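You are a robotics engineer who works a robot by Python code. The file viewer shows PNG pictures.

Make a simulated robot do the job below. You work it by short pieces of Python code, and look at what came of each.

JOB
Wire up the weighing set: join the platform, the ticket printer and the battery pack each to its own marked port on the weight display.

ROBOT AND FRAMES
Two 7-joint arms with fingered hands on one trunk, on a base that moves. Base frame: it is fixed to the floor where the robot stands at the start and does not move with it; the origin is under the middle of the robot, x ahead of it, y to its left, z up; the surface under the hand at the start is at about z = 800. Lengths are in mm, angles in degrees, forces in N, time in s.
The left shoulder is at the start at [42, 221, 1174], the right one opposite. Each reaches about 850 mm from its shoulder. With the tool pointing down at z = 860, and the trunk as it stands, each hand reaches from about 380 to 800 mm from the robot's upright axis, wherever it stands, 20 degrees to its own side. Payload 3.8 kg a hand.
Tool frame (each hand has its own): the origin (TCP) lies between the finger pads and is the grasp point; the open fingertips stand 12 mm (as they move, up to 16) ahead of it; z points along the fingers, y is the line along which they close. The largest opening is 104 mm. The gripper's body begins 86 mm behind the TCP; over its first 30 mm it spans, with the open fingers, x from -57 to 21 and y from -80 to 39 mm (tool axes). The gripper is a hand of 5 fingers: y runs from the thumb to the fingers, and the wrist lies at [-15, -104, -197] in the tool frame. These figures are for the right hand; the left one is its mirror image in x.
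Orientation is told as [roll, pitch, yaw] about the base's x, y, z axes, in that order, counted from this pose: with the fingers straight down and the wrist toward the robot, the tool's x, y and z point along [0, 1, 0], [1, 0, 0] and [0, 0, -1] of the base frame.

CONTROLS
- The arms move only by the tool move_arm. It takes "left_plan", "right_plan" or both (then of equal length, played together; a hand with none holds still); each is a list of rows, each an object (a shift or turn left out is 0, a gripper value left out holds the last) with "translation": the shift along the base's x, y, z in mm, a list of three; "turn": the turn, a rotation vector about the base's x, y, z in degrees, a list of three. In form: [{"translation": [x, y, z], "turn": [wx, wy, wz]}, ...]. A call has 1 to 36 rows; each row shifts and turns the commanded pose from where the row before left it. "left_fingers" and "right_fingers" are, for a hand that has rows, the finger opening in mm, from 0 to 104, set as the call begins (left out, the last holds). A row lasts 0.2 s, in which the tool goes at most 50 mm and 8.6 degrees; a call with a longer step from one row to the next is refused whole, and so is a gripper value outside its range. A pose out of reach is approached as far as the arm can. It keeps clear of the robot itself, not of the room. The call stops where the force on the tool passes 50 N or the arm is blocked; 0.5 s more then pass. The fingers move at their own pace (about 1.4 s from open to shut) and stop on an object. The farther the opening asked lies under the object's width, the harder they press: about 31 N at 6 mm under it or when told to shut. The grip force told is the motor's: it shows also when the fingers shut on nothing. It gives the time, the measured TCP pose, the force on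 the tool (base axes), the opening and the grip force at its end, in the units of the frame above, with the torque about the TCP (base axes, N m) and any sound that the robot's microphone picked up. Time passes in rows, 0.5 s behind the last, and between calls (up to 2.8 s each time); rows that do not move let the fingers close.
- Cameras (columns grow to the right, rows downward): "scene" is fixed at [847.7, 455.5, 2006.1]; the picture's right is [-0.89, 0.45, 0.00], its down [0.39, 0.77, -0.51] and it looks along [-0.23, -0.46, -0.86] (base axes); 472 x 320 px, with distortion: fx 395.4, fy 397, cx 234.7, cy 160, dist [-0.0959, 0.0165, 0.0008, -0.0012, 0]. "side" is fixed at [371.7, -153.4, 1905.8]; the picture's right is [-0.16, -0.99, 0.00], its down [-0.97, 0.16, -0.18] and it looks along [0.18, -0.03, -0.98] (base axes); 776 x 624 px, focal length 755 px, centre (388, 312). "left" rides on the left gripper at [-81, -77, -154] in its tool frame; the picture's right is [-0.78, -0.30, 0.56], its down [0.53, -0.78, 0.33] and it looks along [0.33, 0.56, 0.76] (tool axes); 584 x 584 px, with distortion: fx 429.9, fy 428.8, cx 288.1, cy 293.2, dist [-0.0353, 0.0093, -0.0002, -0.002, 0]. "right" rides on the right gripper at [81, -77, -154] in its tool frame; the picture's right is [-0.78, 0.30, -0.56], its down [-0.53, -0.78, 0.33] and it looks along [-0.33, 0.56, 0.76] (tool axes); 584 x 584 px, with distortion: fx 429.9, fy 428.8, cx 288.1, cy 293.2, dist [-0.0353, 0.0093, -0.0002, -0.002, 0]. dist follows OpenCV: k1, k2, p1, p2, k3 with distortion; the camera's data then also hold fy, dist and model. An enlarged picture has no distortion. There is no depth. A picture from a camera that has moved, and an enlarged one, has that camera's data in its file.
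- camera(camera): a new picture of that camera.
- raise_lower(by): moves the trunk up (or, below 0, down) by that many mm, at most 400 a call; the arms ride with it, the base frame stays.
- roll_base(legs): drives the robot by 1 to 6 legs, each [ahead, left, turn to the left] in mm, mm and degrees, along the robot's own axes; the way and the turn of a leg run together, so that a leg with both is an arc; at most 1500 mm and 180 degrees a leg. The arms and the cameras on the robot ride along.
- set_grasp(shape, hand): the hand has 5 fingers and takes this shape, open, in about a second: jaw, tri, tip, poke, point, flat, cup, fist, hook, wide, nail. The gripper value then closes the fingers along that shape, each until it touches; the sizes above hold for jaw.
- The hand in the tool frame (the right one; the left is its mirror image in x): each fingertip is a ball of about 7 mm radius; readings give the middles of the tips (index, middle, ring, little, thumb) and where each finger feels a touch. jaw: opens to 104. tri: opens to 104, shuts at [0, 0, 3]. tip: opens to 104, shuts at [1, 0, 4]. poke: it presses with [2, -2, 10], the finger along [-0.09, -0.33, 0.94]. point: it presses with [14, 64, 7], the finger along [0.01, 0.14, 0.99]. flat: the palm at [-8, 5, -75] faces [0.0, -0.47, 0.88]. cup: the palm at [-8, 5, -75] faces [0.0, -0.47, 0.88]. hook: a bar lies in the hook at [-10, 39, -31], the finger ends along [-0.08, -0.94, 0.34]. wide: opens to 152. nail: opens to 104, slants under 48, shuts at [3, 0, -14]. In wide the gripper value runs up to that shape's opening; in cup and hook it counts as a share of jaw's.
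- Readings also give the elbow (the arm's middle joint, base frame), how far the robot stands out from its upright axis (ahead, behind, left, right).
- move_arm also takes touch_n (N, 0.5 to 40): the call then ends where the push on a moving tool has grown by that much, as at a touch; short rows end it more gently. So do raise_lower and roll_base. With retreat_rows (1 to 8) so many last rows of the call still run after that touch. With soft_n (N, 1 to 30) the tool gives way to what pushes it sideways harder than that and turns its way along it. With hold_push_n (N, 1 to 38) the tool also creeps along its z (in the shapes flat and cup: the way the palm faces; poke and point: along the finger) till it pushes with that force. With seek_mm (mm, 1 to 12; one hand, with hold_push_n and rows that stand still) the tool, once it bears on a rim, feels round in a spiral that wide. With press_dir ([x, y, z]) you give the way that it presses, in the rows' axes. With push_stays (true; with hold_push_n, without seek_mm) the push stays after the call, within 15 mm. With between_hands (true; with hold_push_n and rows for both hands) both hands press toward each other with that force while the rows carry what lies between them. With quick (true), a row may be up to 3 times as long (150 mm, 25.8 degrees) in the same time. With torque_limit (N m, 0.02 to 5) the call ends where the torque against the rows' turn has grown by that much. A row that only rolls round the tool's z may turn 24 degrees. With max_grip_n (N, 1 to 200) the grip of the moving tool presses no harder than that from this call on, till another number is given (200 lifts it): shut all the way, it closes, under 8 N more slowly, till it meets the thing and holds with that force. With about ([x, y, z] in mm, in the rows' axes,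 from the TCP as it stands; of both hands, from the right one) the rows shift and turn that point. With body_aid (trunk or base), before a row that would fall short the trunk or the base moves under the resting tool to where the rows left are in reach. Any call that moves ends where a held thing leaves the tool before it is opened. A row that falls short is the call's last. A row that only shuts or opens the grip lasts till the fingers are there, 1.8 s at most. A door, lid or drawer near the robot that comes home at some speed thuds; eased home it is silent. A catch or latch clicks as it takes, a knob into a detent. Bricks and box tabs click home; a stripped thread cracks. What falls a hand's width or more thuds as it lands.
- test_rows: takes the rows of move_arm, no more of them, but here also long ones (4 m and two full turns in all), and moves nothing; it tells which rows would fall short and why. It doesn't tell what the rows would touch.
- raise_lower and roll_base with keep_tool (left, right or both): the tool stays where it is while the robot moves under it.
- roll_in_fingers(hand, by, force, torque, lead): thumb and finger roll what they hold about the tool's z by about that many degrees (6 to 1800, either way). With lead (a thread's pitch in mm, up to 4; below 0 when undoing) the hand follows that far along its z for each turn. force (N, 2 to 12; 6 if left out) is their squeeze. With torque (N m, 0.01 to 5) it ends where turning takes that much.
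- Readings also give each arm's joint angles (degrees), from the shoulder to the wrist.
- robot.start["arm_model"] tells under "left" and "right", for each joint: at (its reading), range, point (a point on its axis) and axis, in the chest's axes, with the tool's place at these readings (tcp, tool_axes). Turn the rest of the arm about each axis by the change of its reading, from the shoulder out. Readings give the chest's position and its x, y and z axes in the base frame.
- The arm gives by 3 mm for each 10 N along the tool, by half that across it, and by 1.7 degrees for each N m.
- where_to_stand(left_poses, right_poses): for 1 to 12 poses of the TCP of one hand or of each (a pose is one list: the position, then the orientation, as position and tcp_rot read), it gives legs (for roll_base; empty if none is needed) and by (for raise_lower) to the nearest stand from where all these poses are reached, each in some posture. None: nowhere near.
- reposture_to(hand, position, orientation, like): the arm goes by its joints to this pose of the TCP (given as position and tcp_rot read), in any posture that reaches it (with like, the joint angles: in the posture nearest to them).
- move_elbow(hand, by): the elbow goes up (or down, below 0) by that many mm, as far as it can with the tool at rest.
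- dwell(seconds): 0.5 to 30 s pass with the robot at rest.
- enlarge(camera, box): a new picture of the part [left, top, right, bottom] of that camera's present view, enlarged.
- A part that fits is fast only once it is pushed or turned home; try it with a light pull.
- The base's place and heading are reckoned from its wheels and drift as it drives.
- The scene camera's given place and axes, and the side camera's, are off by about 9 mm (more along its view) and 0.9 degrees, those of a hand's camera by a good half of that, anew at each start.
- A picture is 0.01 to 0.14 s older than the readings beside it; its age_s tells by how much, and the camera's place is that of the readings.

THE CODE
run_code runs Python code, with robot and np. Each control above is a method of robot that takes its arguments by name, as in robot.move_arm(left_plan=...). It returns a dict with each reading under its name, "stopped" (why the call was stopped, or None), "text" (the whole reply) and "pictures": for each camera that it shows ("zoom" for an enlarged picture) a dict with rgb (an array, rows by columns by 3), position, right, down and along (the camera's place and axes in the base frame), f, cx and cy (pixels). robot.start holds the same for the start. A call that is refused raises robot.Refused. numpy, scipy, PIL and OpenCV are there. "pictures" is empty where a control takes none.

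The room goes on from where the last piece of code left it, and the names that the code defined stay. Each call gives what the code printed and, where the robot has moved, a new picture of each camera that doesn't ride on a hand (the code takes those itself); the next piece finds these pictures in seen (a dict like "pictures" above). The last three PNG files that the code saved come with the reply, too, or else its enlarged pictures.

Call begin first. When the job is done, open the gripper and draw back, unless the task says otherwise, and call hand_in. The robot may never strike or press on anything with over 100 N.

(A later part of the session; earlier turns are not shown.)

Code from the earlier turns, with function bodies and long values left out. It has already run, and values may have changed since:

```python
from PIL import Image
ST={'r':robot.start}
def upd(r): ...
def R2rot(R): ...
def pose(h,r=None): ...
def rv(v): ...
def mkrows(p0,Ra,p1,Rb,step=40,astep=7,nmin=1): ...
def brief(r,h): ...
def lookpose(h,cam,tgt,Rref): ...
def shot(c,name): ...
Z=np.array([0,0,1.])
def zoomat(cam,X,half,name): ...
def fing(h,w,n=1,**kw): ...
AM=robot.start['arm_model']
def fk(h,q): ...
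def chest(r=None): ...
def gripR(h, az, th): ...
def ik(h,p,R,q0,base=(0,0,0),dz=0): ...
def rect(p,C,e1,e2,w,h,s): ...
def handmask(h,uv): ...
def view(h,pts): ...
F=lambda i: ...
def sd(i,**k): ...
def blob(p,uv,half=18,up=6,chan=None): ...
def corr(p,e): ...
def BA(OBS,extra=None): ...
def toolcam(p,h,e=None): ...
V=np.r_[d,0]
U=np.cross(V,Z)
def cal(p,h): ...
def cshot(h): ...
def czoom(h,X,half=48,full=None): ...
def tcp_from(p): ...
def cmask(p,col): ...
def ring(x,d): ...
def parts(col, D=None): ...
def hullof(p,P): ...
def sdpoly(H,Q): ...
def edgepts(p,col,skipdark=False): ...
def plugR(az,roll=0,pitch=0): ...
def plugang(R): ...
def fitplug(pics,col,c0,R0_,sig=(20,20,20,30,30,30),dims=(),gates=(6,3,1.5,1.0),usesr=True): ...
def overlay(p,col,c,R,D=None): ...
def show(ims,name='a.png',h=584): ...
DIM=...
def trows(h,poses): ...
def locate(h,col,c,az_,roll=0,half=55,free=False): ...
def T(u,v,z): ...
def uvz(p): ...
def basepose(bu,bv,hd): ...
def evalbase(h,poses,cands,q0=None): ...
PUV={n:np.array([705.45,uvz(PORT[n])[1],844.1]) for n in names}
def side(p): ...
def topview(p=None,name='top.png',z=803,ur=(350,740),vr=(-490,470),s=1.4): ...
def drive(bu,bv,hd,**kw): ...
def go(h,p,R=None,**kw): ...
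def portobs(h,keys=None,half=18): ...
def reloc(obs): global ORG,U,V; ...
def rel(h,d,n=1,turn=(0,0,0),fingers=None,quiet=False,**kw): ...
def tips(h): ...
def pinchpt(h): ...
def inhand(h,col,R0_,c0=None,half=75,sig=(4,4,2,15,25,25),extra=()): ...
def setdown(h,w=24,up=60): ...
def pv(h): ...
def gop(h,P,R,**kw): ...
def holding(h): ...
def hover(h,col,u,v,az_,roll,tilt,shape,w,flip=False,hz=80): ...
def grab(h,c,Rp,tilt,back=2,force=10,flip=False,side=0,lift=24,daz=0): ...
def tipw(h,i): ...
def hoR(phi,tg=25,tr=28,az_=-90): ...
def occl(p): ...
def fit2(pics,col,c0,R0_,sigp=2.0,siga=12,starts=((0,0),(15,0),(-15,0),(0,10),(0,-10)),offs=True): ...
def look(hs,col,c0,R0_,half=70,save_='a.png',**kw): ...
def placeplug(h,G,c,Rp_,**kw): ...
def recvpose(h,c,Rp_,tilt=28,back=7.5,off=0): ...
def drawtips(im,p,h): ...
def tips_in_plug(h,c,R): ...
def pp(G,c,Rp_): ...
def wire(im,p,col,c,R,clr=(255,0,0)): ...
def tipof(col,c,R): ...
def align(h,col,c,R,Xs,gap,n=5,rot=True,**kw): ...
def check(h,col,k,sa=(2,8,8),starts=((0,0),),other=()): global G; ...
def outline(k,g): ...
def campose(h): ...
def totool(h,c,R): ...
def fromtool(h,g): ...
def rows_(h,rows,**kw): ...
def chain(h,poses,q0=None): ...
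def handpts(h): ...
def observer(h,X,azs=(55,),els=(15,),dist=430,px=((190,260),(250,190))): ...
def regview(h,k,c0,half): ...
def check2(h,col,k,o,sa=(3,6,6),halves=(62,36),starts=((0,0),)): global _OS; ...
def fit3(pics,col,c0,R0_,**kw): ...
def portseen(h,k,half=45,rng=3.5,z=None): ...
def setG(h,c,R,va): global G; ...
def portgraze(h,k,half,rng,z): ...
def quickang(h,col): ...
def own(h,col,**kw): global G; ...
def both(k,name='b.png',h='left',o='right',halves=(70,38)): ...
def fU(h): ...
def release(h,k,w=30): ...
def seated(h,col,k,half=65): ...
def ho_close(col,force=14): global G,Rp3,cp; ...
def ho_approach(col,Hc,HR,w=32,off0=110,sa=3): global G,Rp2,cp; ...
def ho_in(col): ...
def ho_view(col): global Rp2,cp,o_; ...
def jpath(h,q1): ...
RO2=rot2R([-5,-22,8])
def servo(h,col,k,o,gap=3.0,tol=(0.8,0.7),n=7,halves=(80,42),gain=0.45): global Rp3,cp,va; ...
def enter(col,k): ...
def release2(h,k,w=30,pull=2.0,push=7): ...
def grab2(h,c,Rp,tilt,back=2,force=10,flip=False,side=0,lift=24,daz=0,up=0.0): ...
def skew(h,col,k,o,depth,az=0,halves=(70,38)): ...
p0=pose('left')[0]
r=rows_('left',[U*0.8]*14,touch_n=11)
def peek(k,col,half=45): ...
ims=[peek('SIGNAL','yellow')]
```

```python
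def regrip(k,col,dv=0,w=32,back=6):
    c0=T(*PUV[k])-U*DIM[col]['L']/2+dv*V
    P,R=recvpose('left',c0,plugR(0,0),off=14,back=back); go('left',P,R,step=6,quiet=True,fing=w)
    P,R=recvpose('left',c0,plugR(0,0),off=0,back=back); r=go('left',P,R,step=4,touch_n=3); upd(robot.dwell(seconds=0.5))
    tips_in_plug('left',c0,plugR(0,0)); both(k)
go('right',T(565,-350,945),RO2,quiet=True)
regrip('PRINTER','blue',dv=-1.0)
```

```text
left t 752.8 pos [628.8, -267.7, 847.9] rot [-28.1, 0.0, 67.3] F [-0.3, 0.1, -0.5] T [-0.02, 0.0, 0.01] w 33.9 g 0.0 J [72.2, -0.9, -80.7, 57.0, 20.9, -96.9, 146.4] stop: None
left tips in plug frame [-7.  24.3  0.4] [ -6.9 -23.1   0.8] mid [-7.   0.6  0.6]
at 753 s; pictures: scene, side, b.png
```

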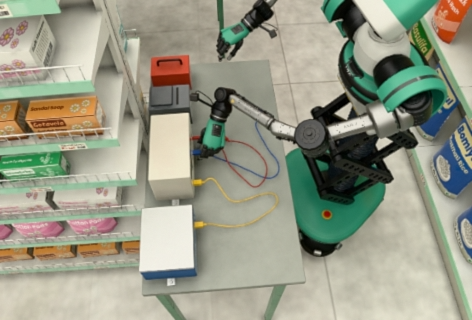

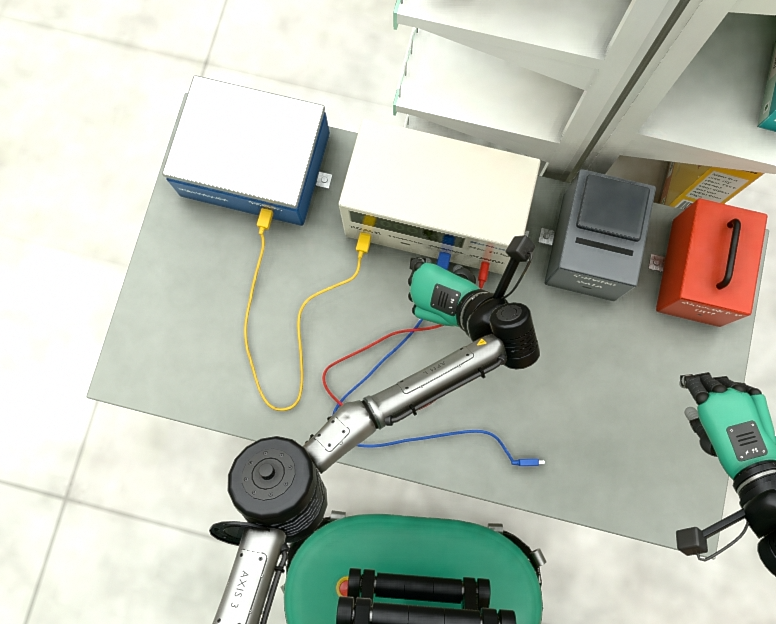

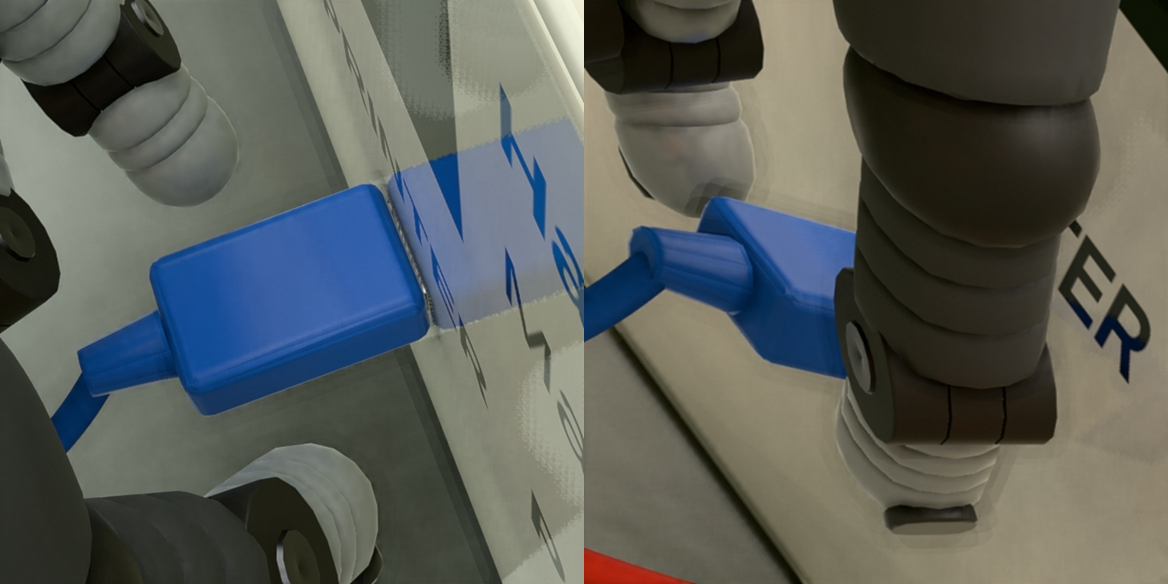

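```python
def repush(k,push=9,w=32,h='left'):
    r=rel(h,[0,0,0],n=8,fingers=0,max_grip_n=14); print('U force',fU(h))
    r=rows_(h,[U*0.7]*12,touch_n=push); print('push',round(fU(h),1),'pinch',uvz(pinchpt(h)),r.get('heard'))
    a=czoom(h,T(*PUV[k])-12*U,45)['rgb']
    for i in range(8):
        f=fU(h)
        if f>-3.0: break
        rel(h,-U*(1.2 if f<-6 else 0.6),n=2,quiet=True); upd(robot.dwell(seconds=0.5))
    print('rest',round(fU(h),1),'pinch',uvz(pinchpt(h)))
    r=rel(h,[0,0,0],n=3,fingers=w,quiet=True)
    R=pose(h)[1]; r=rel(h,-R[:,2]*30,n=5,quiet=True); upd(robot.dwell(seconds=0.5))
    show([a,czoom(h,T(*PUV[k])-12*U,45)['rgb']],'b.png')
repush('PRINTER')
```

```text
left t 756.3 pos [629.1, -267.5, 847.9] rot [-27.9, 0.2, 67.4] F [-1.4, 0.9, 0.4] T [-0.02, 0.0, -0.01] w 14.1 g 14.2 J [72.1, -0.8, -80.6, 57.0, 21.0, -96.9, 146.3] stop: None
   left_touch [[-0.7, 8.3, 3.9], None, None, None, [-0.7, -9.1, 2.3]]
U force -1.6384117498461188
left t 759.0 pos [630.6, -268.7, 847.6] rot [-27.5, 0.1, 67.6] F [-6.0, 3.6, 0.2] T [-0.01, 0.03, 0.0] w 13.6 g 14.4 J [74.7, -1.2, -84.5, 55.6, 25.7, -95.8, 147.7] stop: stopped in row 11 (left hand): the force on the tool changed by as much as was asked; the commanded pose now lies on the row's line, as far along as the tool got
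   left_touch [[-1.6, 8.7, 4.6], None, None, None, [0.5, -8.6, 2.8]]
push -6.9 pinch [687.   -6.1 845.5] None
rest -3.0 pinch [686.2  -6.5 845.8]
at 765 s; pictures: scene, side, b.png
```

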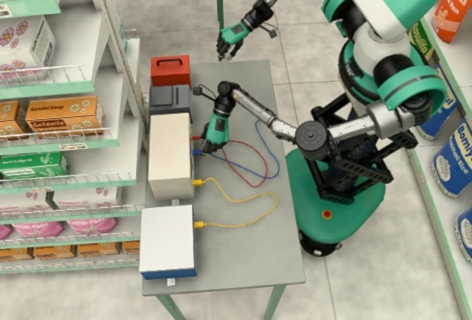

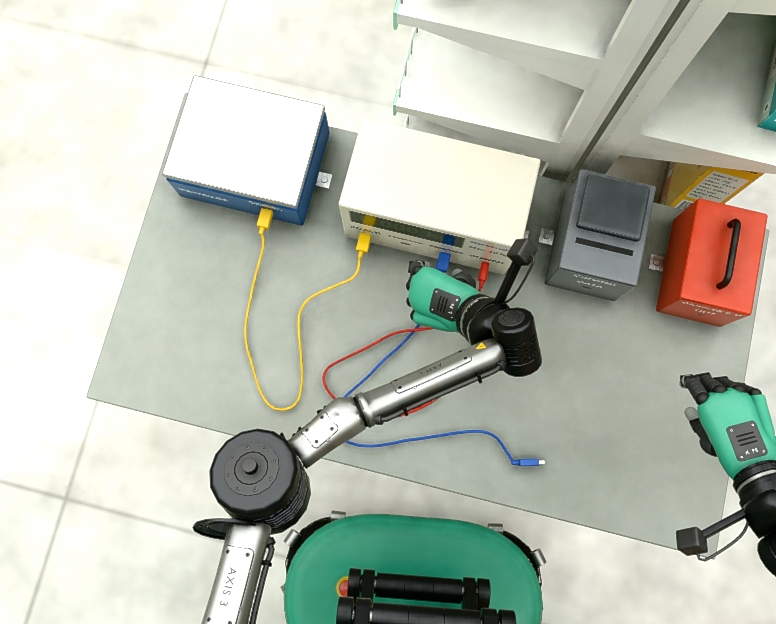

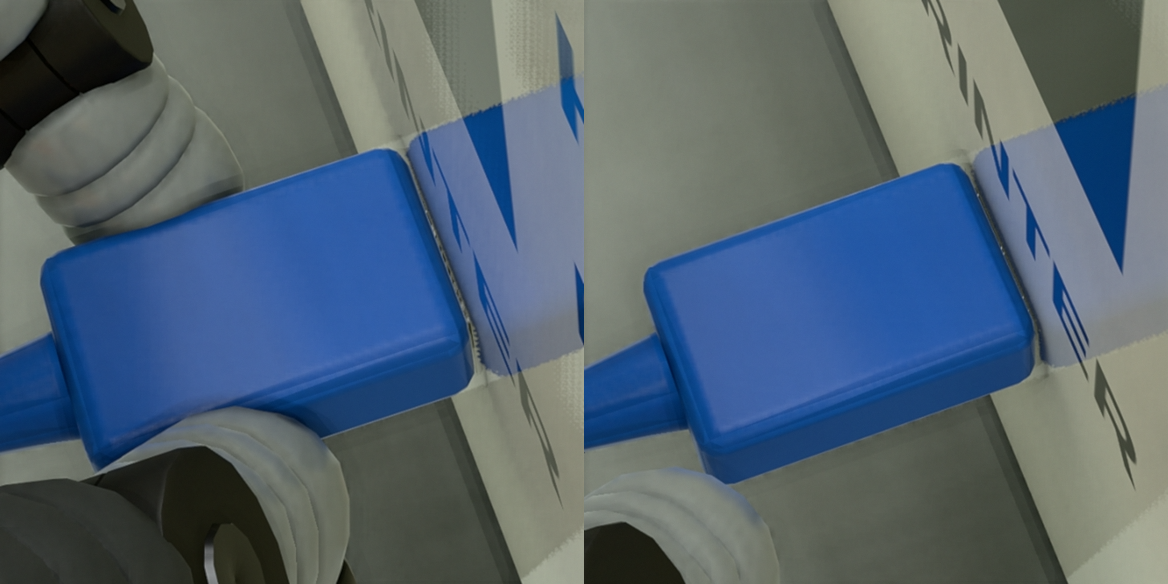

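```python
rel('left',-45*U+45*Z,n=4,quiet=True)
go('left',T(520,250,970),gripR('left',-80,20),quiet=True)
z=robot.enlarge(camera='scene',box=[110,0,350,130])['pictures']['zoom']
Image.fromarray(z['rgb']).save('a.png')
p=robot.camera(camera='scene')['pictures']['scene']
print(ST['r']['text'])
def ray(p,uv):
    d=np.array(p['along'])+(uv[0]-p['cx'])/p['f']*np.array(p['right'])+(uv[1]-p['cy'])/p['f']*np.array(p['down']); return np.array(p['position']),d
print({k:v for k,v in z.items() if k!='rgb'})
show([cshot('right')['rgb'],cshot('left')['rgb']],'b.png')
```

```text
t: 769.1
left_position: [577.7, 30.9, 968.4]
left_tcp_rot: [-20.0, 0.0, -12.7]
left_contact_force: [-0.2, -1.0, -0.4]
left_ft_torque: [0.0, 0.01, -0.01]
left_grip_width: 32.9
left_grasp_force: 0.1
left_shape: tip
left_fingertips: [[-0.6, 23.0, 3.6], [9.0, -2.9, -46.6], [25.0, -6.9, -55.8], [35.8, -7.8, -62.1], [-0.1, -23.5, 2.5]]
left_joint angles: [77.8, 82.6, -74.5, 111.6, 82.5, -46.9, 37.5]
left_elbow: [228.2, 335.8, 1162.3]
right_position: [386.8, -540.4, 944.4]
right_tcp_rot: [-5.1, -21.9, 8.1]
right_contact_force: [0.1, 0.7, -0.4]
right_ft_torque: [-0.01, 0.0, -0.02]
right_grip_width: 25.7
right_grasp_force: 0.1
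right_shape: tip
right_fingertips: [[0.3, 20.3, 3.9], [-9.1, -4.7, -46.3], [-23.9, -6.9, -55.0], [-35.9, -8.4, -61.2], [-0.4, -20.7, 3.3]]
right_joint angles: [54.4, 101.6, -68.4, 132.7, -149.6, 19.5, -126.1]
right_elbow: [-79.9, -645.5, 1203.2]
left joints allow a turn about the tool's z of: [180.0, -160.0]
trunk travel left (down, up): [-250.0, 206.0]
robot x, y, heading: [12.0, -141.9, -13.0]
stands out: [561.0, 354.0, 573.0, 581.0]
chest position: [12.9, -141.9, 1178.8]
chest axes: [[0.9684, -0.2231, -0.1119], [0.2245, 0.9745, 0.0001], [0.109, -0.0252, 0.9937]]
{'position': array([ 847.7,  455.5, 2006.1]), 'right': array([-0.9,  0.5,  0. ]), 'down': array([ 0.4,  0.8, -0.5]), 'along': array([-0.2, -0.5, -0.9]), 'f': 758.1, 'cx': 244.8, 'cy': 328.2, 'age_s': 0.081}
at 769 s; pictures: scene, side, a.png, b.png
```

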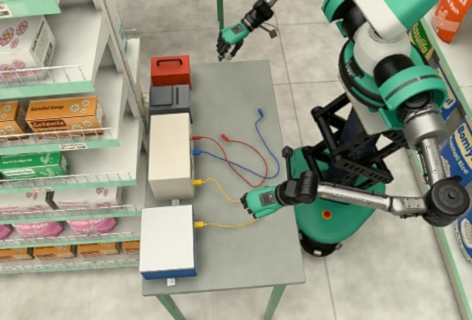

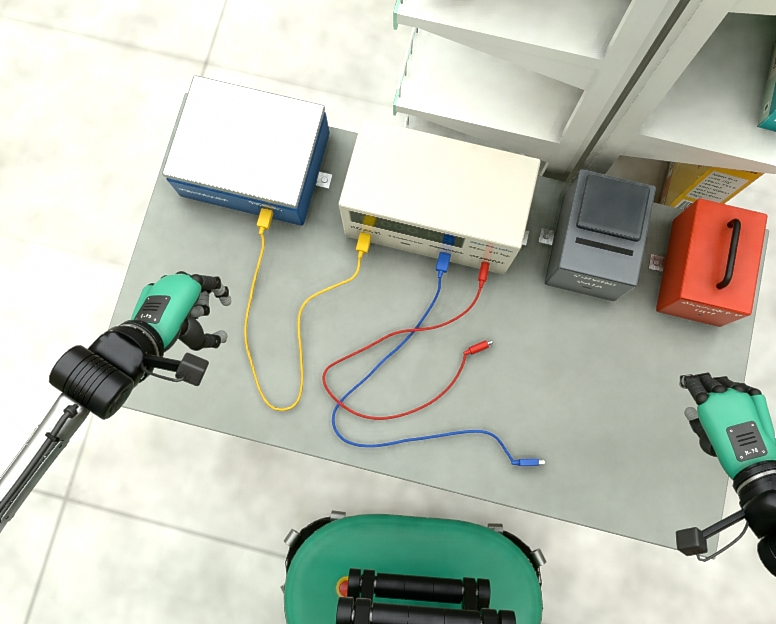

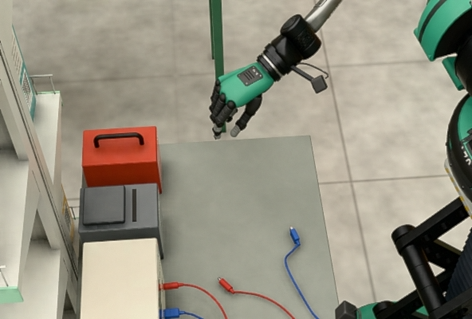

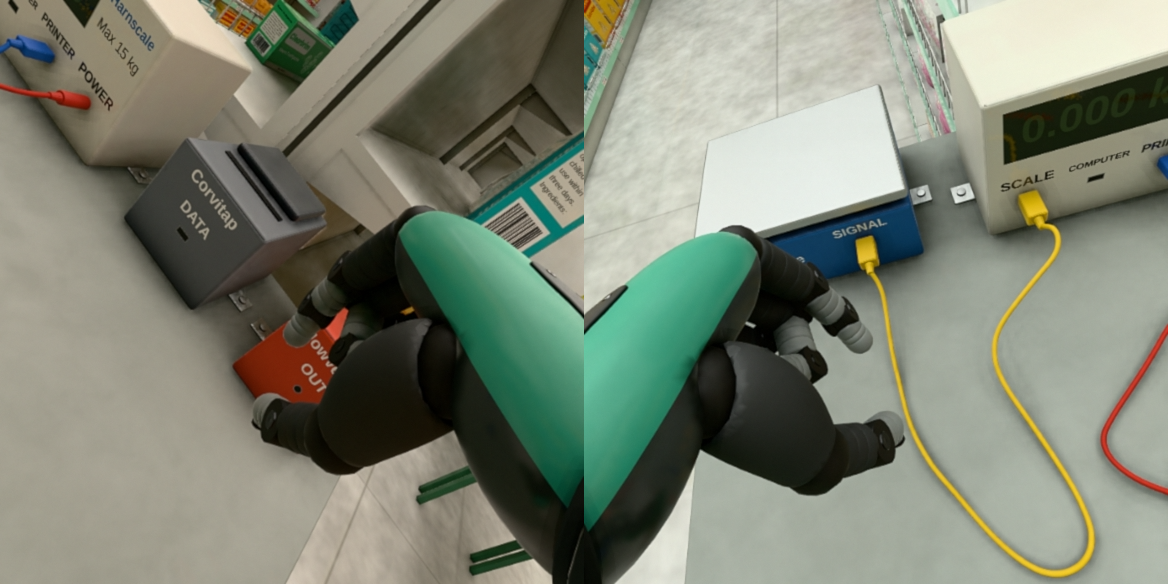

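```python
p=cshot('right')
for uv in [(418,490),(420,500),(470,558),(470,572)]:
    o,d=ray(p,uv); print(uv,uvz(o+d*(-o[2]/d[2])))
for uv in [(220,135),(212,55)]:
    o,d=ray(z,uv); print(uv,uvz(o+d*(-o[2]/d[2])),'at z=800',uvz(o+d*((800-o[2])/d[2])))
R=rv([0,0,-75])@RO2
print(uvz(p['position']),[np.round(np.dot(p['along'],a),2) for a in (U,V,Z)])
trows('right',[(T(500,-400,1020),R)])
```

```text
(418, 490) [ 2232.8 -1315.5     0. ]
(420, 500) [ 2192.  -1340.3     0. ]
(470, 558) [ 2241.8 -1708.1     0. ]
(470, 572) [ 2165.4 -1713.1     0. ]
(220, 135) [  548.3 -1277.9     0. ] at z=800 [ 571.8 -470.7  800. ]
(212, 55) [  555.  -1712.9    -0. ] at z=800 [ 575.8 -732.3  800. ]
[ 405.6 -338.2 1053.9] [np.float64(0.88), np.float64(0.07), np.float64(-0.47)]
right hand would fall short: row 2, 3, 4 (row 2: joint 4 at its end (1 is at the shoulder); short by 24.0 mm and 16.0 degrees; the last pose is in reach with the trunk moved by 50.0 mm; with body_aid the robot looks for a place from which the rows are in reach)
right fingertips at the last pose, as now bent (base frame): [[316.0, -580.0, 1024.0], [296.0, -544.0, 1063.0], [279.0, -544.0, 1070.0], [268.0, -544.0, 1077.0], [301.0, -545.0, 1009.0]]
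at 769 s; pictures: scene, side
```

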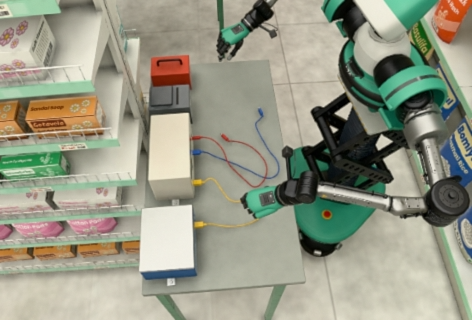

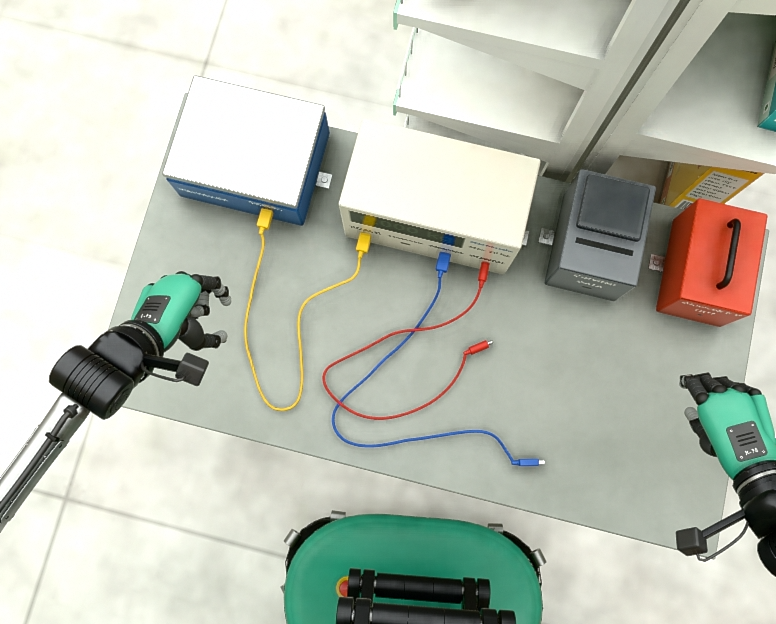

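```python
ps=robot.camera(camera='side')['pictures']['side']; pp_=side(ps)
for uv in [(340,513),(420,520),(497,526),(542,556),(288,540),(543,600)]:
    o,d=ray(pp_,uv); print(uv,[uvz(o+d*((zz-o[2])/d[2])).round().tolist() for zz in (100,250,400)])
x,y,h=ST['r']['robot x, y, heading']; print(uvz(np.array([x,y,0])))
z=robot.enlarge(camera='scene',box=[130,130,400,320])['pictures']['zoom']; Image.fromarray(z['rgb']).save('a.png')
```

```text
(340, 513) [[246.0, 76.0, 100.0], [259.0, 70.0, 250.0], [272.0, 65.0, 400.0]]
(420, 520) [[277.0, -109.0, 100.0], [287.0, -99.0, 250.0], [297.0, -90.0, 400.0]]
(497, 526) [[307.0, -286.0, 100.0], [315.0, -261.0, 250.0], [323.0, -237.0, 400.0]]
(542, 556) [[268.0, -401.0, 100.0], [279.0, -368.0, 250.0], [290.0, -334.0, 400.0]]
(288, 540) [[158.0, 177.0, 100.0], [178.0, 163.0, 250.0], [198.0, 149.0, 400.0]]
(543, 600) [[174.0, -424.0, 100.0], [193.0, -388.0, 250.0], [212.0, -352.0, 400.0]]
[  65.4 -126.6    0. ]
at 769 s; pictures: a.png
```

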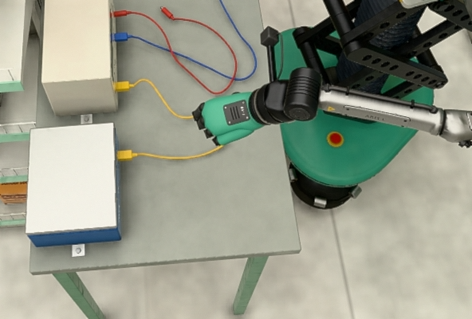

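```python
topview(name='top.png',ur=(350,720),vr=(-490,150),s=2.0)
qr=ST['r']['right_joint angles']; ql=ST['r']['left_joint angles']
cands=[(70,v,hd) for v in (-127,-300,-400,-470,-520) for hd in (10,)]
print('red pick'); evalbase('right',[(T(560,-200,950),gripR('right',100,20)),(T(590,-88,880),gripR('right',128,20)),(T(590,-88,800),gripR('right',128,20))],cands,qr)
print('blue pick'); evalbase('right',[(T(500,-250,950),gripR('right',100,20)),(T(444,-197,880),gripR('right',104,25)),(T(444,-197,805),gripR('right',104,25))],cands,qr)
for k in ('OUT','DATA'):
    v=PUV[k][1]; print(k); evalbase('left',[(T(550,v+100,900),gripR('left',-70,28)),(T(600,v+30,860),gripR('left',-35,28)),(T(650,v,848),gripR('left',0,28)),(T(690,v,848),gripR('left',0,28))],cands,ql)
```

```text
red pick
right (16, (70, -127, 10), [16, 27, 26])
right (14, (70, -400, 10), [35, 19, 14])
right (-22, (70, -470, 10), [27, -8, -22])
right (-55, (70, -520, 10), [17, -40, -55])
right (-145, (70, -300, 10), [0, -104, -145])
blue pick
right (14, (70, -520, 10), [27, 18, 14])
right (11, (70, -470, 10), [36, 21, 11])
right (5, (70, -400, 10), [26, 17, 5])
right (-2, (70, -127, 10), [3, -2, 8])
right (-2, (70, -300, 10), [12, 10, -2])
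OUT
left (12, (70, -520, 10), [25, 27, 12, 16])
left (10, (70, -470, 10), [23, 24, 10, 14])
left (-3, (70, -400, 10), [23, 21, 7, -3])
left (-47, (70, -300, 10), [29, 18, -32, -47])
left (-138, (70, -127, 10), [20, -43, -126, -138])
DATA
left (22, (70, -520, 10), [41, 36, 22, 26])
left (19, (70, -470, 10), [34, 34, 19, 22])
left (15, (70, -400, 10), [27, 31, 15, 18])
left (10, (70, -300, 10), [23, 24, 10, 13])
left (-51, (70, -127, 10), [30, 17, -36, -51])
at 769 s; pictures: top.png
```

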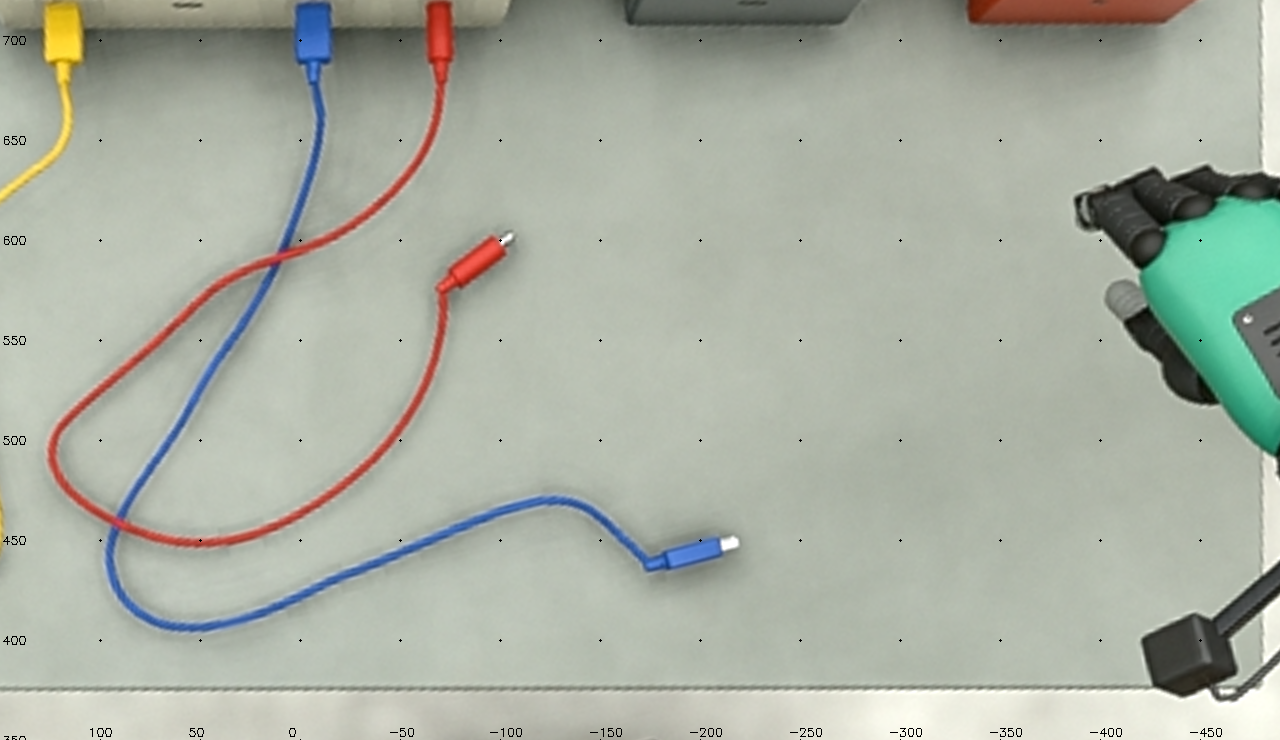

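```python
trows('right',[(T(560,-200,950),gripR('right',100,20)),(T(590,-88,880),gripR('right',128,20)),(T(590,-88,806),gripR('right',128,20))])
go('right',T(570,-220,950),gripR('right',100,20),quiet=True)
c,Rp,z=hover('right','red',589,-88,-52,0,20,'nail',24,flip=True)
brief(ST['r'],'right'); print(uvz(c),plugang(Rp))
```

```text
every row is in reach
right fingertips at the last pose, as now bent (base frame): [[531.0, -302.0, 802.0], [514.0, -333.0, 847.0], [516.0, -351.0, 849.0], [519.0, -364.0, 852.0], [491.0, -313.0, 803.0]]
plug [586.9 -87.7 806.2] [-53.  -0.   0.] rms 0.1
right t 774.9 pos [513.9, -313.7, 815.6] rot [20.2, -0.1, 15.3] F [1.0, -0.3, -0.3] T [-0.03, 0.02, 0.0] w 24.2 g 0.1 J [56.9, 41.7, -67.2, 92.7, -112.3, 45.0, -158.3] stop: None
[586.9 -87.7 806.2] [-53.  -0.   0.]
at 775 s; pictures: scene, side, 1427_zoom.png
```

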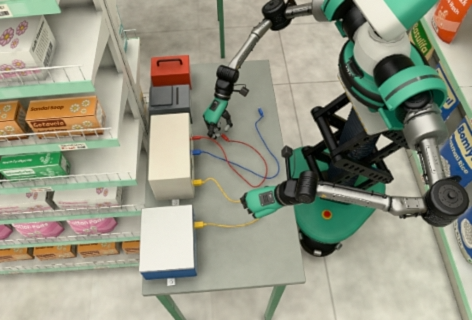

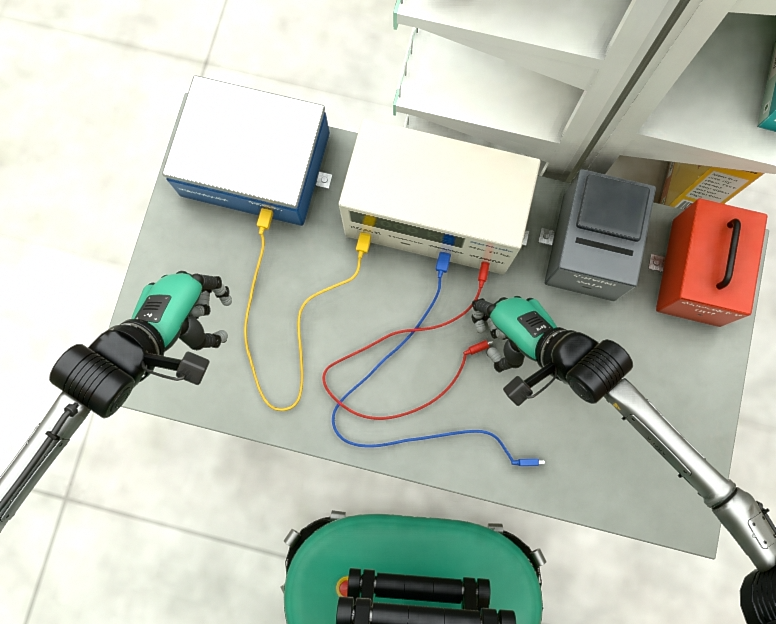

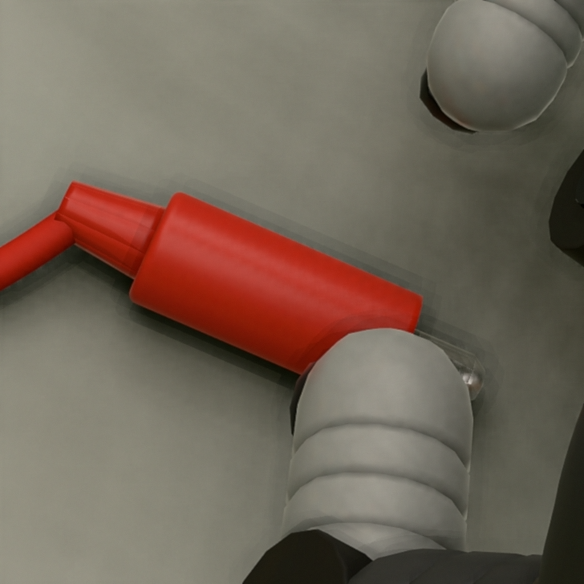

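```python
ok=grab('right',c,Rp,20,back=-6.5,force=10,flip=True)
upd(robot.dwell(seconds=1))
Rp=plugR(plugang(Rp)[0],-90)
cp,Rp2,pics,ims=look(['right'],'red',c+24*Z,Rp,siga=np.array([.1,12,12])); G=totool('right',cp,Rp2); print(G[0]); tips_in_plug('right',cp,Rp2)
```

```text
touch True [None, None, None, None, [-1.9, -22.2, -6.9]]
tips tool [[2.7, 18.8, -14.4], [3.7, -20.3, -14.8]] world [607.7 -79.8 808. ] [ 576.  -102.7  808.8]
tips tool [[4.0, 7.7, -14.4], [2.9, -12.9, -15.5]] world [597.4 -86.9 808.5] [ 581.8 -100.4  809.2]
right t 784.2 pos [510.1, -309.6, 817.1] rot [20.2, 0.1, 14.4] F [-0.2, -0.6, -0.3] T [-0.03, 0.01, -0.04] w 7.1 g 4.4 J [56.5, 42.1, -67.4, 94.4, -114.6, 45.0, -155.1] stop: None
   right_touch [[3.8, 5.0, -12.9], None, None, None, [2.4, -6.9, -14.1]]
tips tool [[4.0, 7.7, -14.4], [1.8, -13.2, -15.0]] world [596.6 -86.3 832. ] [ 581.3 -100.7  831.8]
holding True
seen [587.9 -90.8 829.3] [-52.9 -90.    7.5] (92, 0.16, [3.0, 0.9, -1.0, -0.0, -0.2, -7.5])
[  6.9  -2.4 -10.3]
right tips in plug frame [ 2.  -2.4  9.8] [  4.1  -1.9 -11.1] mid [ 3.  -2.1 -0.6]
at 785 s; pictures: scene, side, a.png
```

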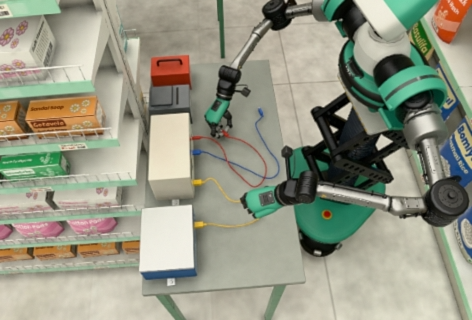

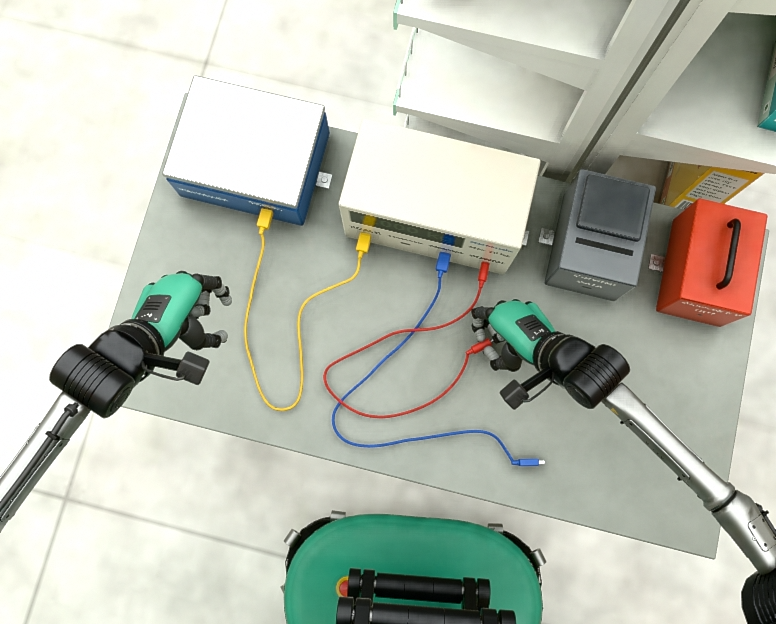

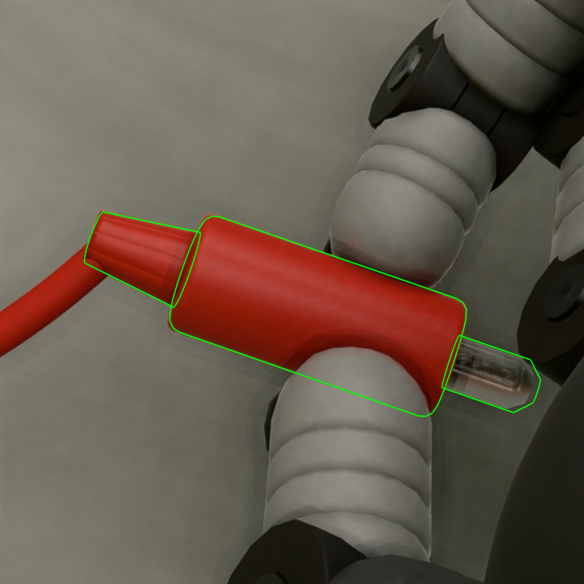

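```python
Hc=T(530,-20,890); HR=plugR(-80,-50,5)
Rh=HR@G[1].T
Rm=plugR(-70,-80,5)@G[1].T
trows('right',[(T(560,-70,875)-Rm@G[0],Rm),(Hc-Rh@G[0],Rh)])
P1,R1=recvpose('left',Hc,HR,off=60); P0,R0_=recvpose('left',Hc,HR,off=0)
trows('left',[(P1+40*V,R1),(P0,R0_)])
print(uvz(P1),uvz(P0),uvz(P0+R0_@np.array([15,-104,-197])),uvz(P0+R0_@np.array([-81,-77,-154])))
```

```text
right hand would fall short: row 2, 3 (row 2: joint 5 at its end (1 is at the shoulder); short by 13.0 mm and 7.0 degrees; another posture of the arm reaches the last pose; with body_aid the robot looks for a place from which the rows are in reach)
right fingertips at the last pose, as now bent (base frame): [[489.0, -228.0, 899.0], [454.0, -250.0, 918.0], [450.0, -267.0, 918.0], [446.0, -279.0, 918.0], [472.0, -227.0, 885.0]]
every row is in reach
left fingertips at the last pose, as now bent (base frame): [[497.0, -221.0, 871.0], [518.0, -188.0, 915.0], [520.0, -169.0, 916.0], [523.0, -157.0, 915.0], [468.0, -210.0, 907.0]]
[565.6  27.1 922. ] [531.1 -10.5 890.5] [ 570.   119.8 1067.6] [ 610.9   19.4 1060.7]
at 785 s; pictures: scene, side
```

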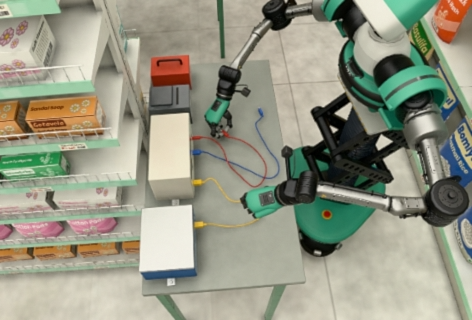

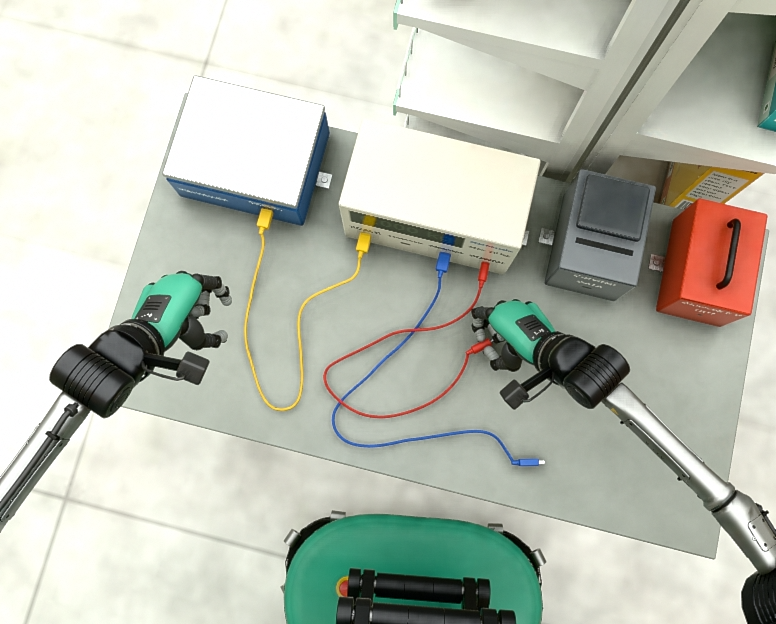

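```python
def tq(h,poses):
    p0,Ra=pose(h); rows=[]
    for p,R in poses: rows+=mkrows(p0,Ra,p,R,40,7); p0,Ra=p,R
    return robot.test_rows(**{h+'_plan':rows[:36]})['text'].split('\n')[0][:150]
for u,v,az,ro in [(530,-20,-80,-50),(530,30,-80,-50),(530,70,-80,-50),(560,30,-80,-50),(530,-20,-70,-50),(530,30,-70,-52),(530,-20,-80,-60),(530,30,-75,-58),(560,-20,-70,-55)]:
    Rh=plugR(az,ro,5)@G[1].T
    print((u,v,az,ro),tq('right',[(pose('right')[0]+40*Z,pose('right')[1]),(T(u,v,890)-Rh@G[0],Rh)]))
print(AM['right']['range'])
```

```text
(530, -20, -80, -50) right hand would fall short: row 6, 7, 8 (row 6: joint 5 at its end (1 is at the shoulder); short by 11.0 mm and 6.0 degrees; another posture of the a
(530, 30, -80, -50) right hand would fall short: row 5, 6, 7, 8 (row 5: joint 5 at its end (1 is at the shoulder); short by 7.0 mm and 2.0 degrees; another posture of the
(530, 70, -80, -50) right hand would fall short: row 5, 6, 7, 8 (row 5: joint 5 at its end (1 is at the shoulder); short by 11.0 mm and 3.0 degrees; another posture of th
(560, 30, -80, -50) right hand would fall short: row 5, 6, 7, 8 (row 5: joint 5 at its end (1 is at the shoulder); short by 3.0 mm and 1.0 degrees; another posture of the
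(530, -20, -70, -50) every row is in reach
(530, 30, -70, -52) right hand would fall short: row 6, 7 (row 6: joint 5, 7 at its end (1 is at the shoulder); short by 10.0 mm and 3.0 degrees; another posture of the a
(530, -20, -80, -60) right hand would fall short: row 5, 6, 7 (row 5: joint 5 at its end (1 is at the shoulder); short by 4.0 mm and 2.0 degrees; another posture of the ar
(530, 30, -75, -58) right hand would fall short: row 5, 6, 7 (row 5: joint 5 at its end (1 is at the shoulder); short by 6.0 mm and 2.0 degrees; another posture of the ar
(560, -20, -70, -55) every row is in reach
[[-66.0, 170.0], [-23.0, 147.0], [-147.0, 147.0], [2.0, 144.0], [-164.0, 164.0], [-115.0, 115.0], [-172.0, 172.0]]
at 785 s; pictures: scene, side
```

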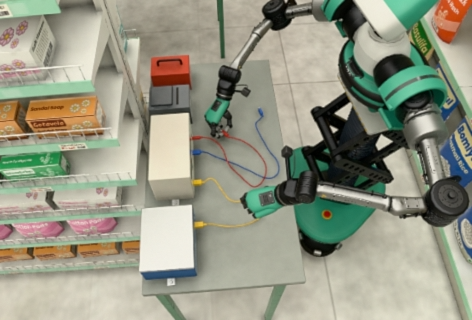

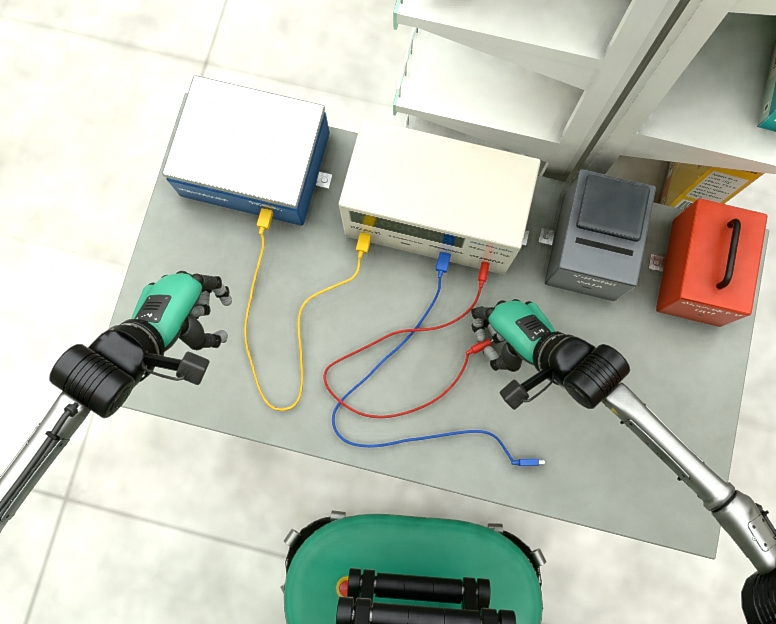

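```python
Hc=T(540,-25,890); HR=plugR(-70,-52,5)
P1,R1=recvpose('left',Hc,HR,off=60); P0,R0_=recvpose('left',Hc,HR,off=0)
print(tq('left',[(P1+40*V,R1),(P0,R0_)]))
Rh=HR@G[1].T; t_=tq('right',[(pose('right')[0]+40*Z,pose('right')[1]),(Hc-Rh@G[0],Rh)]); print(t_)
if t_.startswith('every'):
    rel('right',40*Z,n=4,quiet=True)
    ho_approach('red',Hc,HR,w=28,off0=60,sa=0.1)
    brief(ST['r'],'right'); brief(ST['r'],'left'); tips_in_plug('right',cp,Rp2)
```

```text
every row is in reach
every row is in reach
seen [540.2 -23.9 888.9] [-67.7 -52.    1.7] (73, 0.3, [-1.3, 1.1, -0.2, -0.0, 0.4, 3.9])
seen [539.7 -23.7 888.9] [-65.1 -52.1   0.7] (119, 0.28, [-0.4, -0.2, -0.3, 0.0, -1.5, 2.3, 0.8, 0.1, 0.7])
right t 794.2 pos [499.5, -232.0, 881.2] rot [21.6, -37.9, 1.3] F [-0.4, -0.8, -0.6] T [-0.02, 0.01, 0.03] w 5.0 g 4.7 J [1.7, 8.8, -24.3, 116.4, -164.7, 31.0, -171.4] stop: None
   right_touch [[2.5, 3.6, -11.4], None, None, None, [3.6, -8.4, -12.7]]
left t 794.2 pos [519.4, -202.3, 910.7] rot [-30.6, 51.8, -2.4] F [-0.2, 0.3, -0.6] T [-0.03, 0.0, -0.03] w 27.6 g 0.0 J [79.7, 36.5, -78.4, 79.0, 99.8, -76.5, 70.6] stop: None
   right_touch [[2.5, 3.6, -11.4], None, None, None, [3.6, -8.4, -12.7]]
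right tips in plug frame [ 4.1 -2.  11.8] [ 5.3 -2.5 -9.9] mid [ 4.7 -2.2  0.9]
at 794 s; pictures: scene, side, a.png
```

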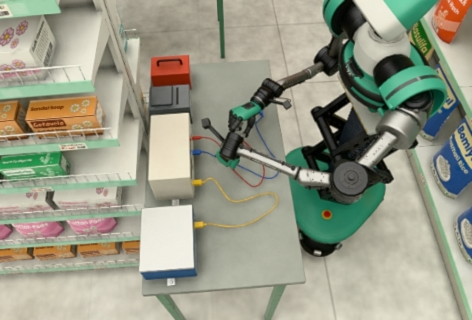

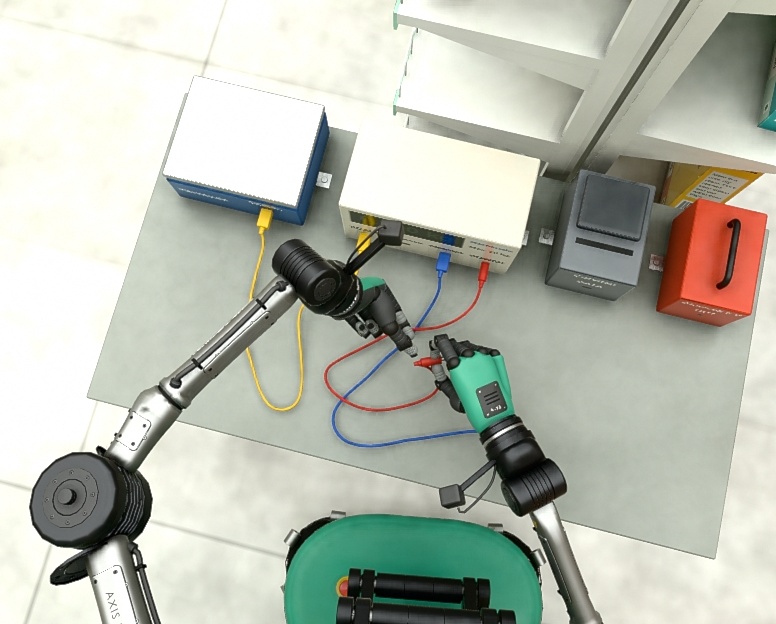

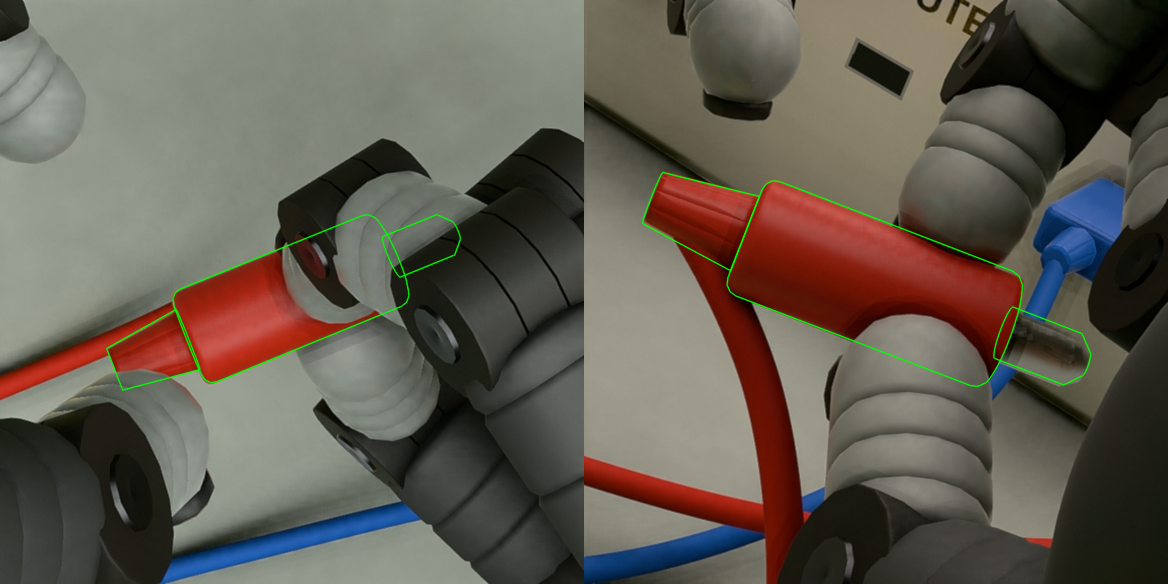

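```python
P,R=recvpose('left',cp,Rp2,off=22); go('left',P,R,step=8,quiet=True); upd(robot.dwell(seconds=0.7))
cp,Rp2,pics,ims=look(['left','right'],'red',cp,Rp2,starts=((0,0),(0,6),(0,-6)),siga=np.array([.1,8,8]))
ho_in('red')
```

```text
seen [538.6 -23.  888.3] [-65.2 -52.1   0.3] (147, 0.24, [-1.1, -0.0, -0.9, 0.0, 0.2, 0.3, 1.1, -1.0, 1.4])
left t 797.3 pos [489.6, -219.1, 888.2] rot [-29.3, 52.1, 1.5] F [-0.7, 0.4, 0.1] T [0.02, 0.0, 0.01] w 27.6 g 0.0 J [77.2, 37.5, -80.0, 86.1, 95.9, -72.0, 79.2] stop: None
   right_touch [[3.1, 4.9, -12.6], None, None, None, [2.4, -7.7, -13.4]]
mid tips by left view [-7.6 -0.5 -1.2] by right view [-8.6  0.9 -2.2] (100, 0.27, [0.6, 0.3, 0.0, -0.0, -4.8, -1.3, 0.0, -0.8, 1.8])
at 798 s; pictures: scene, side, a.png, b.png
```

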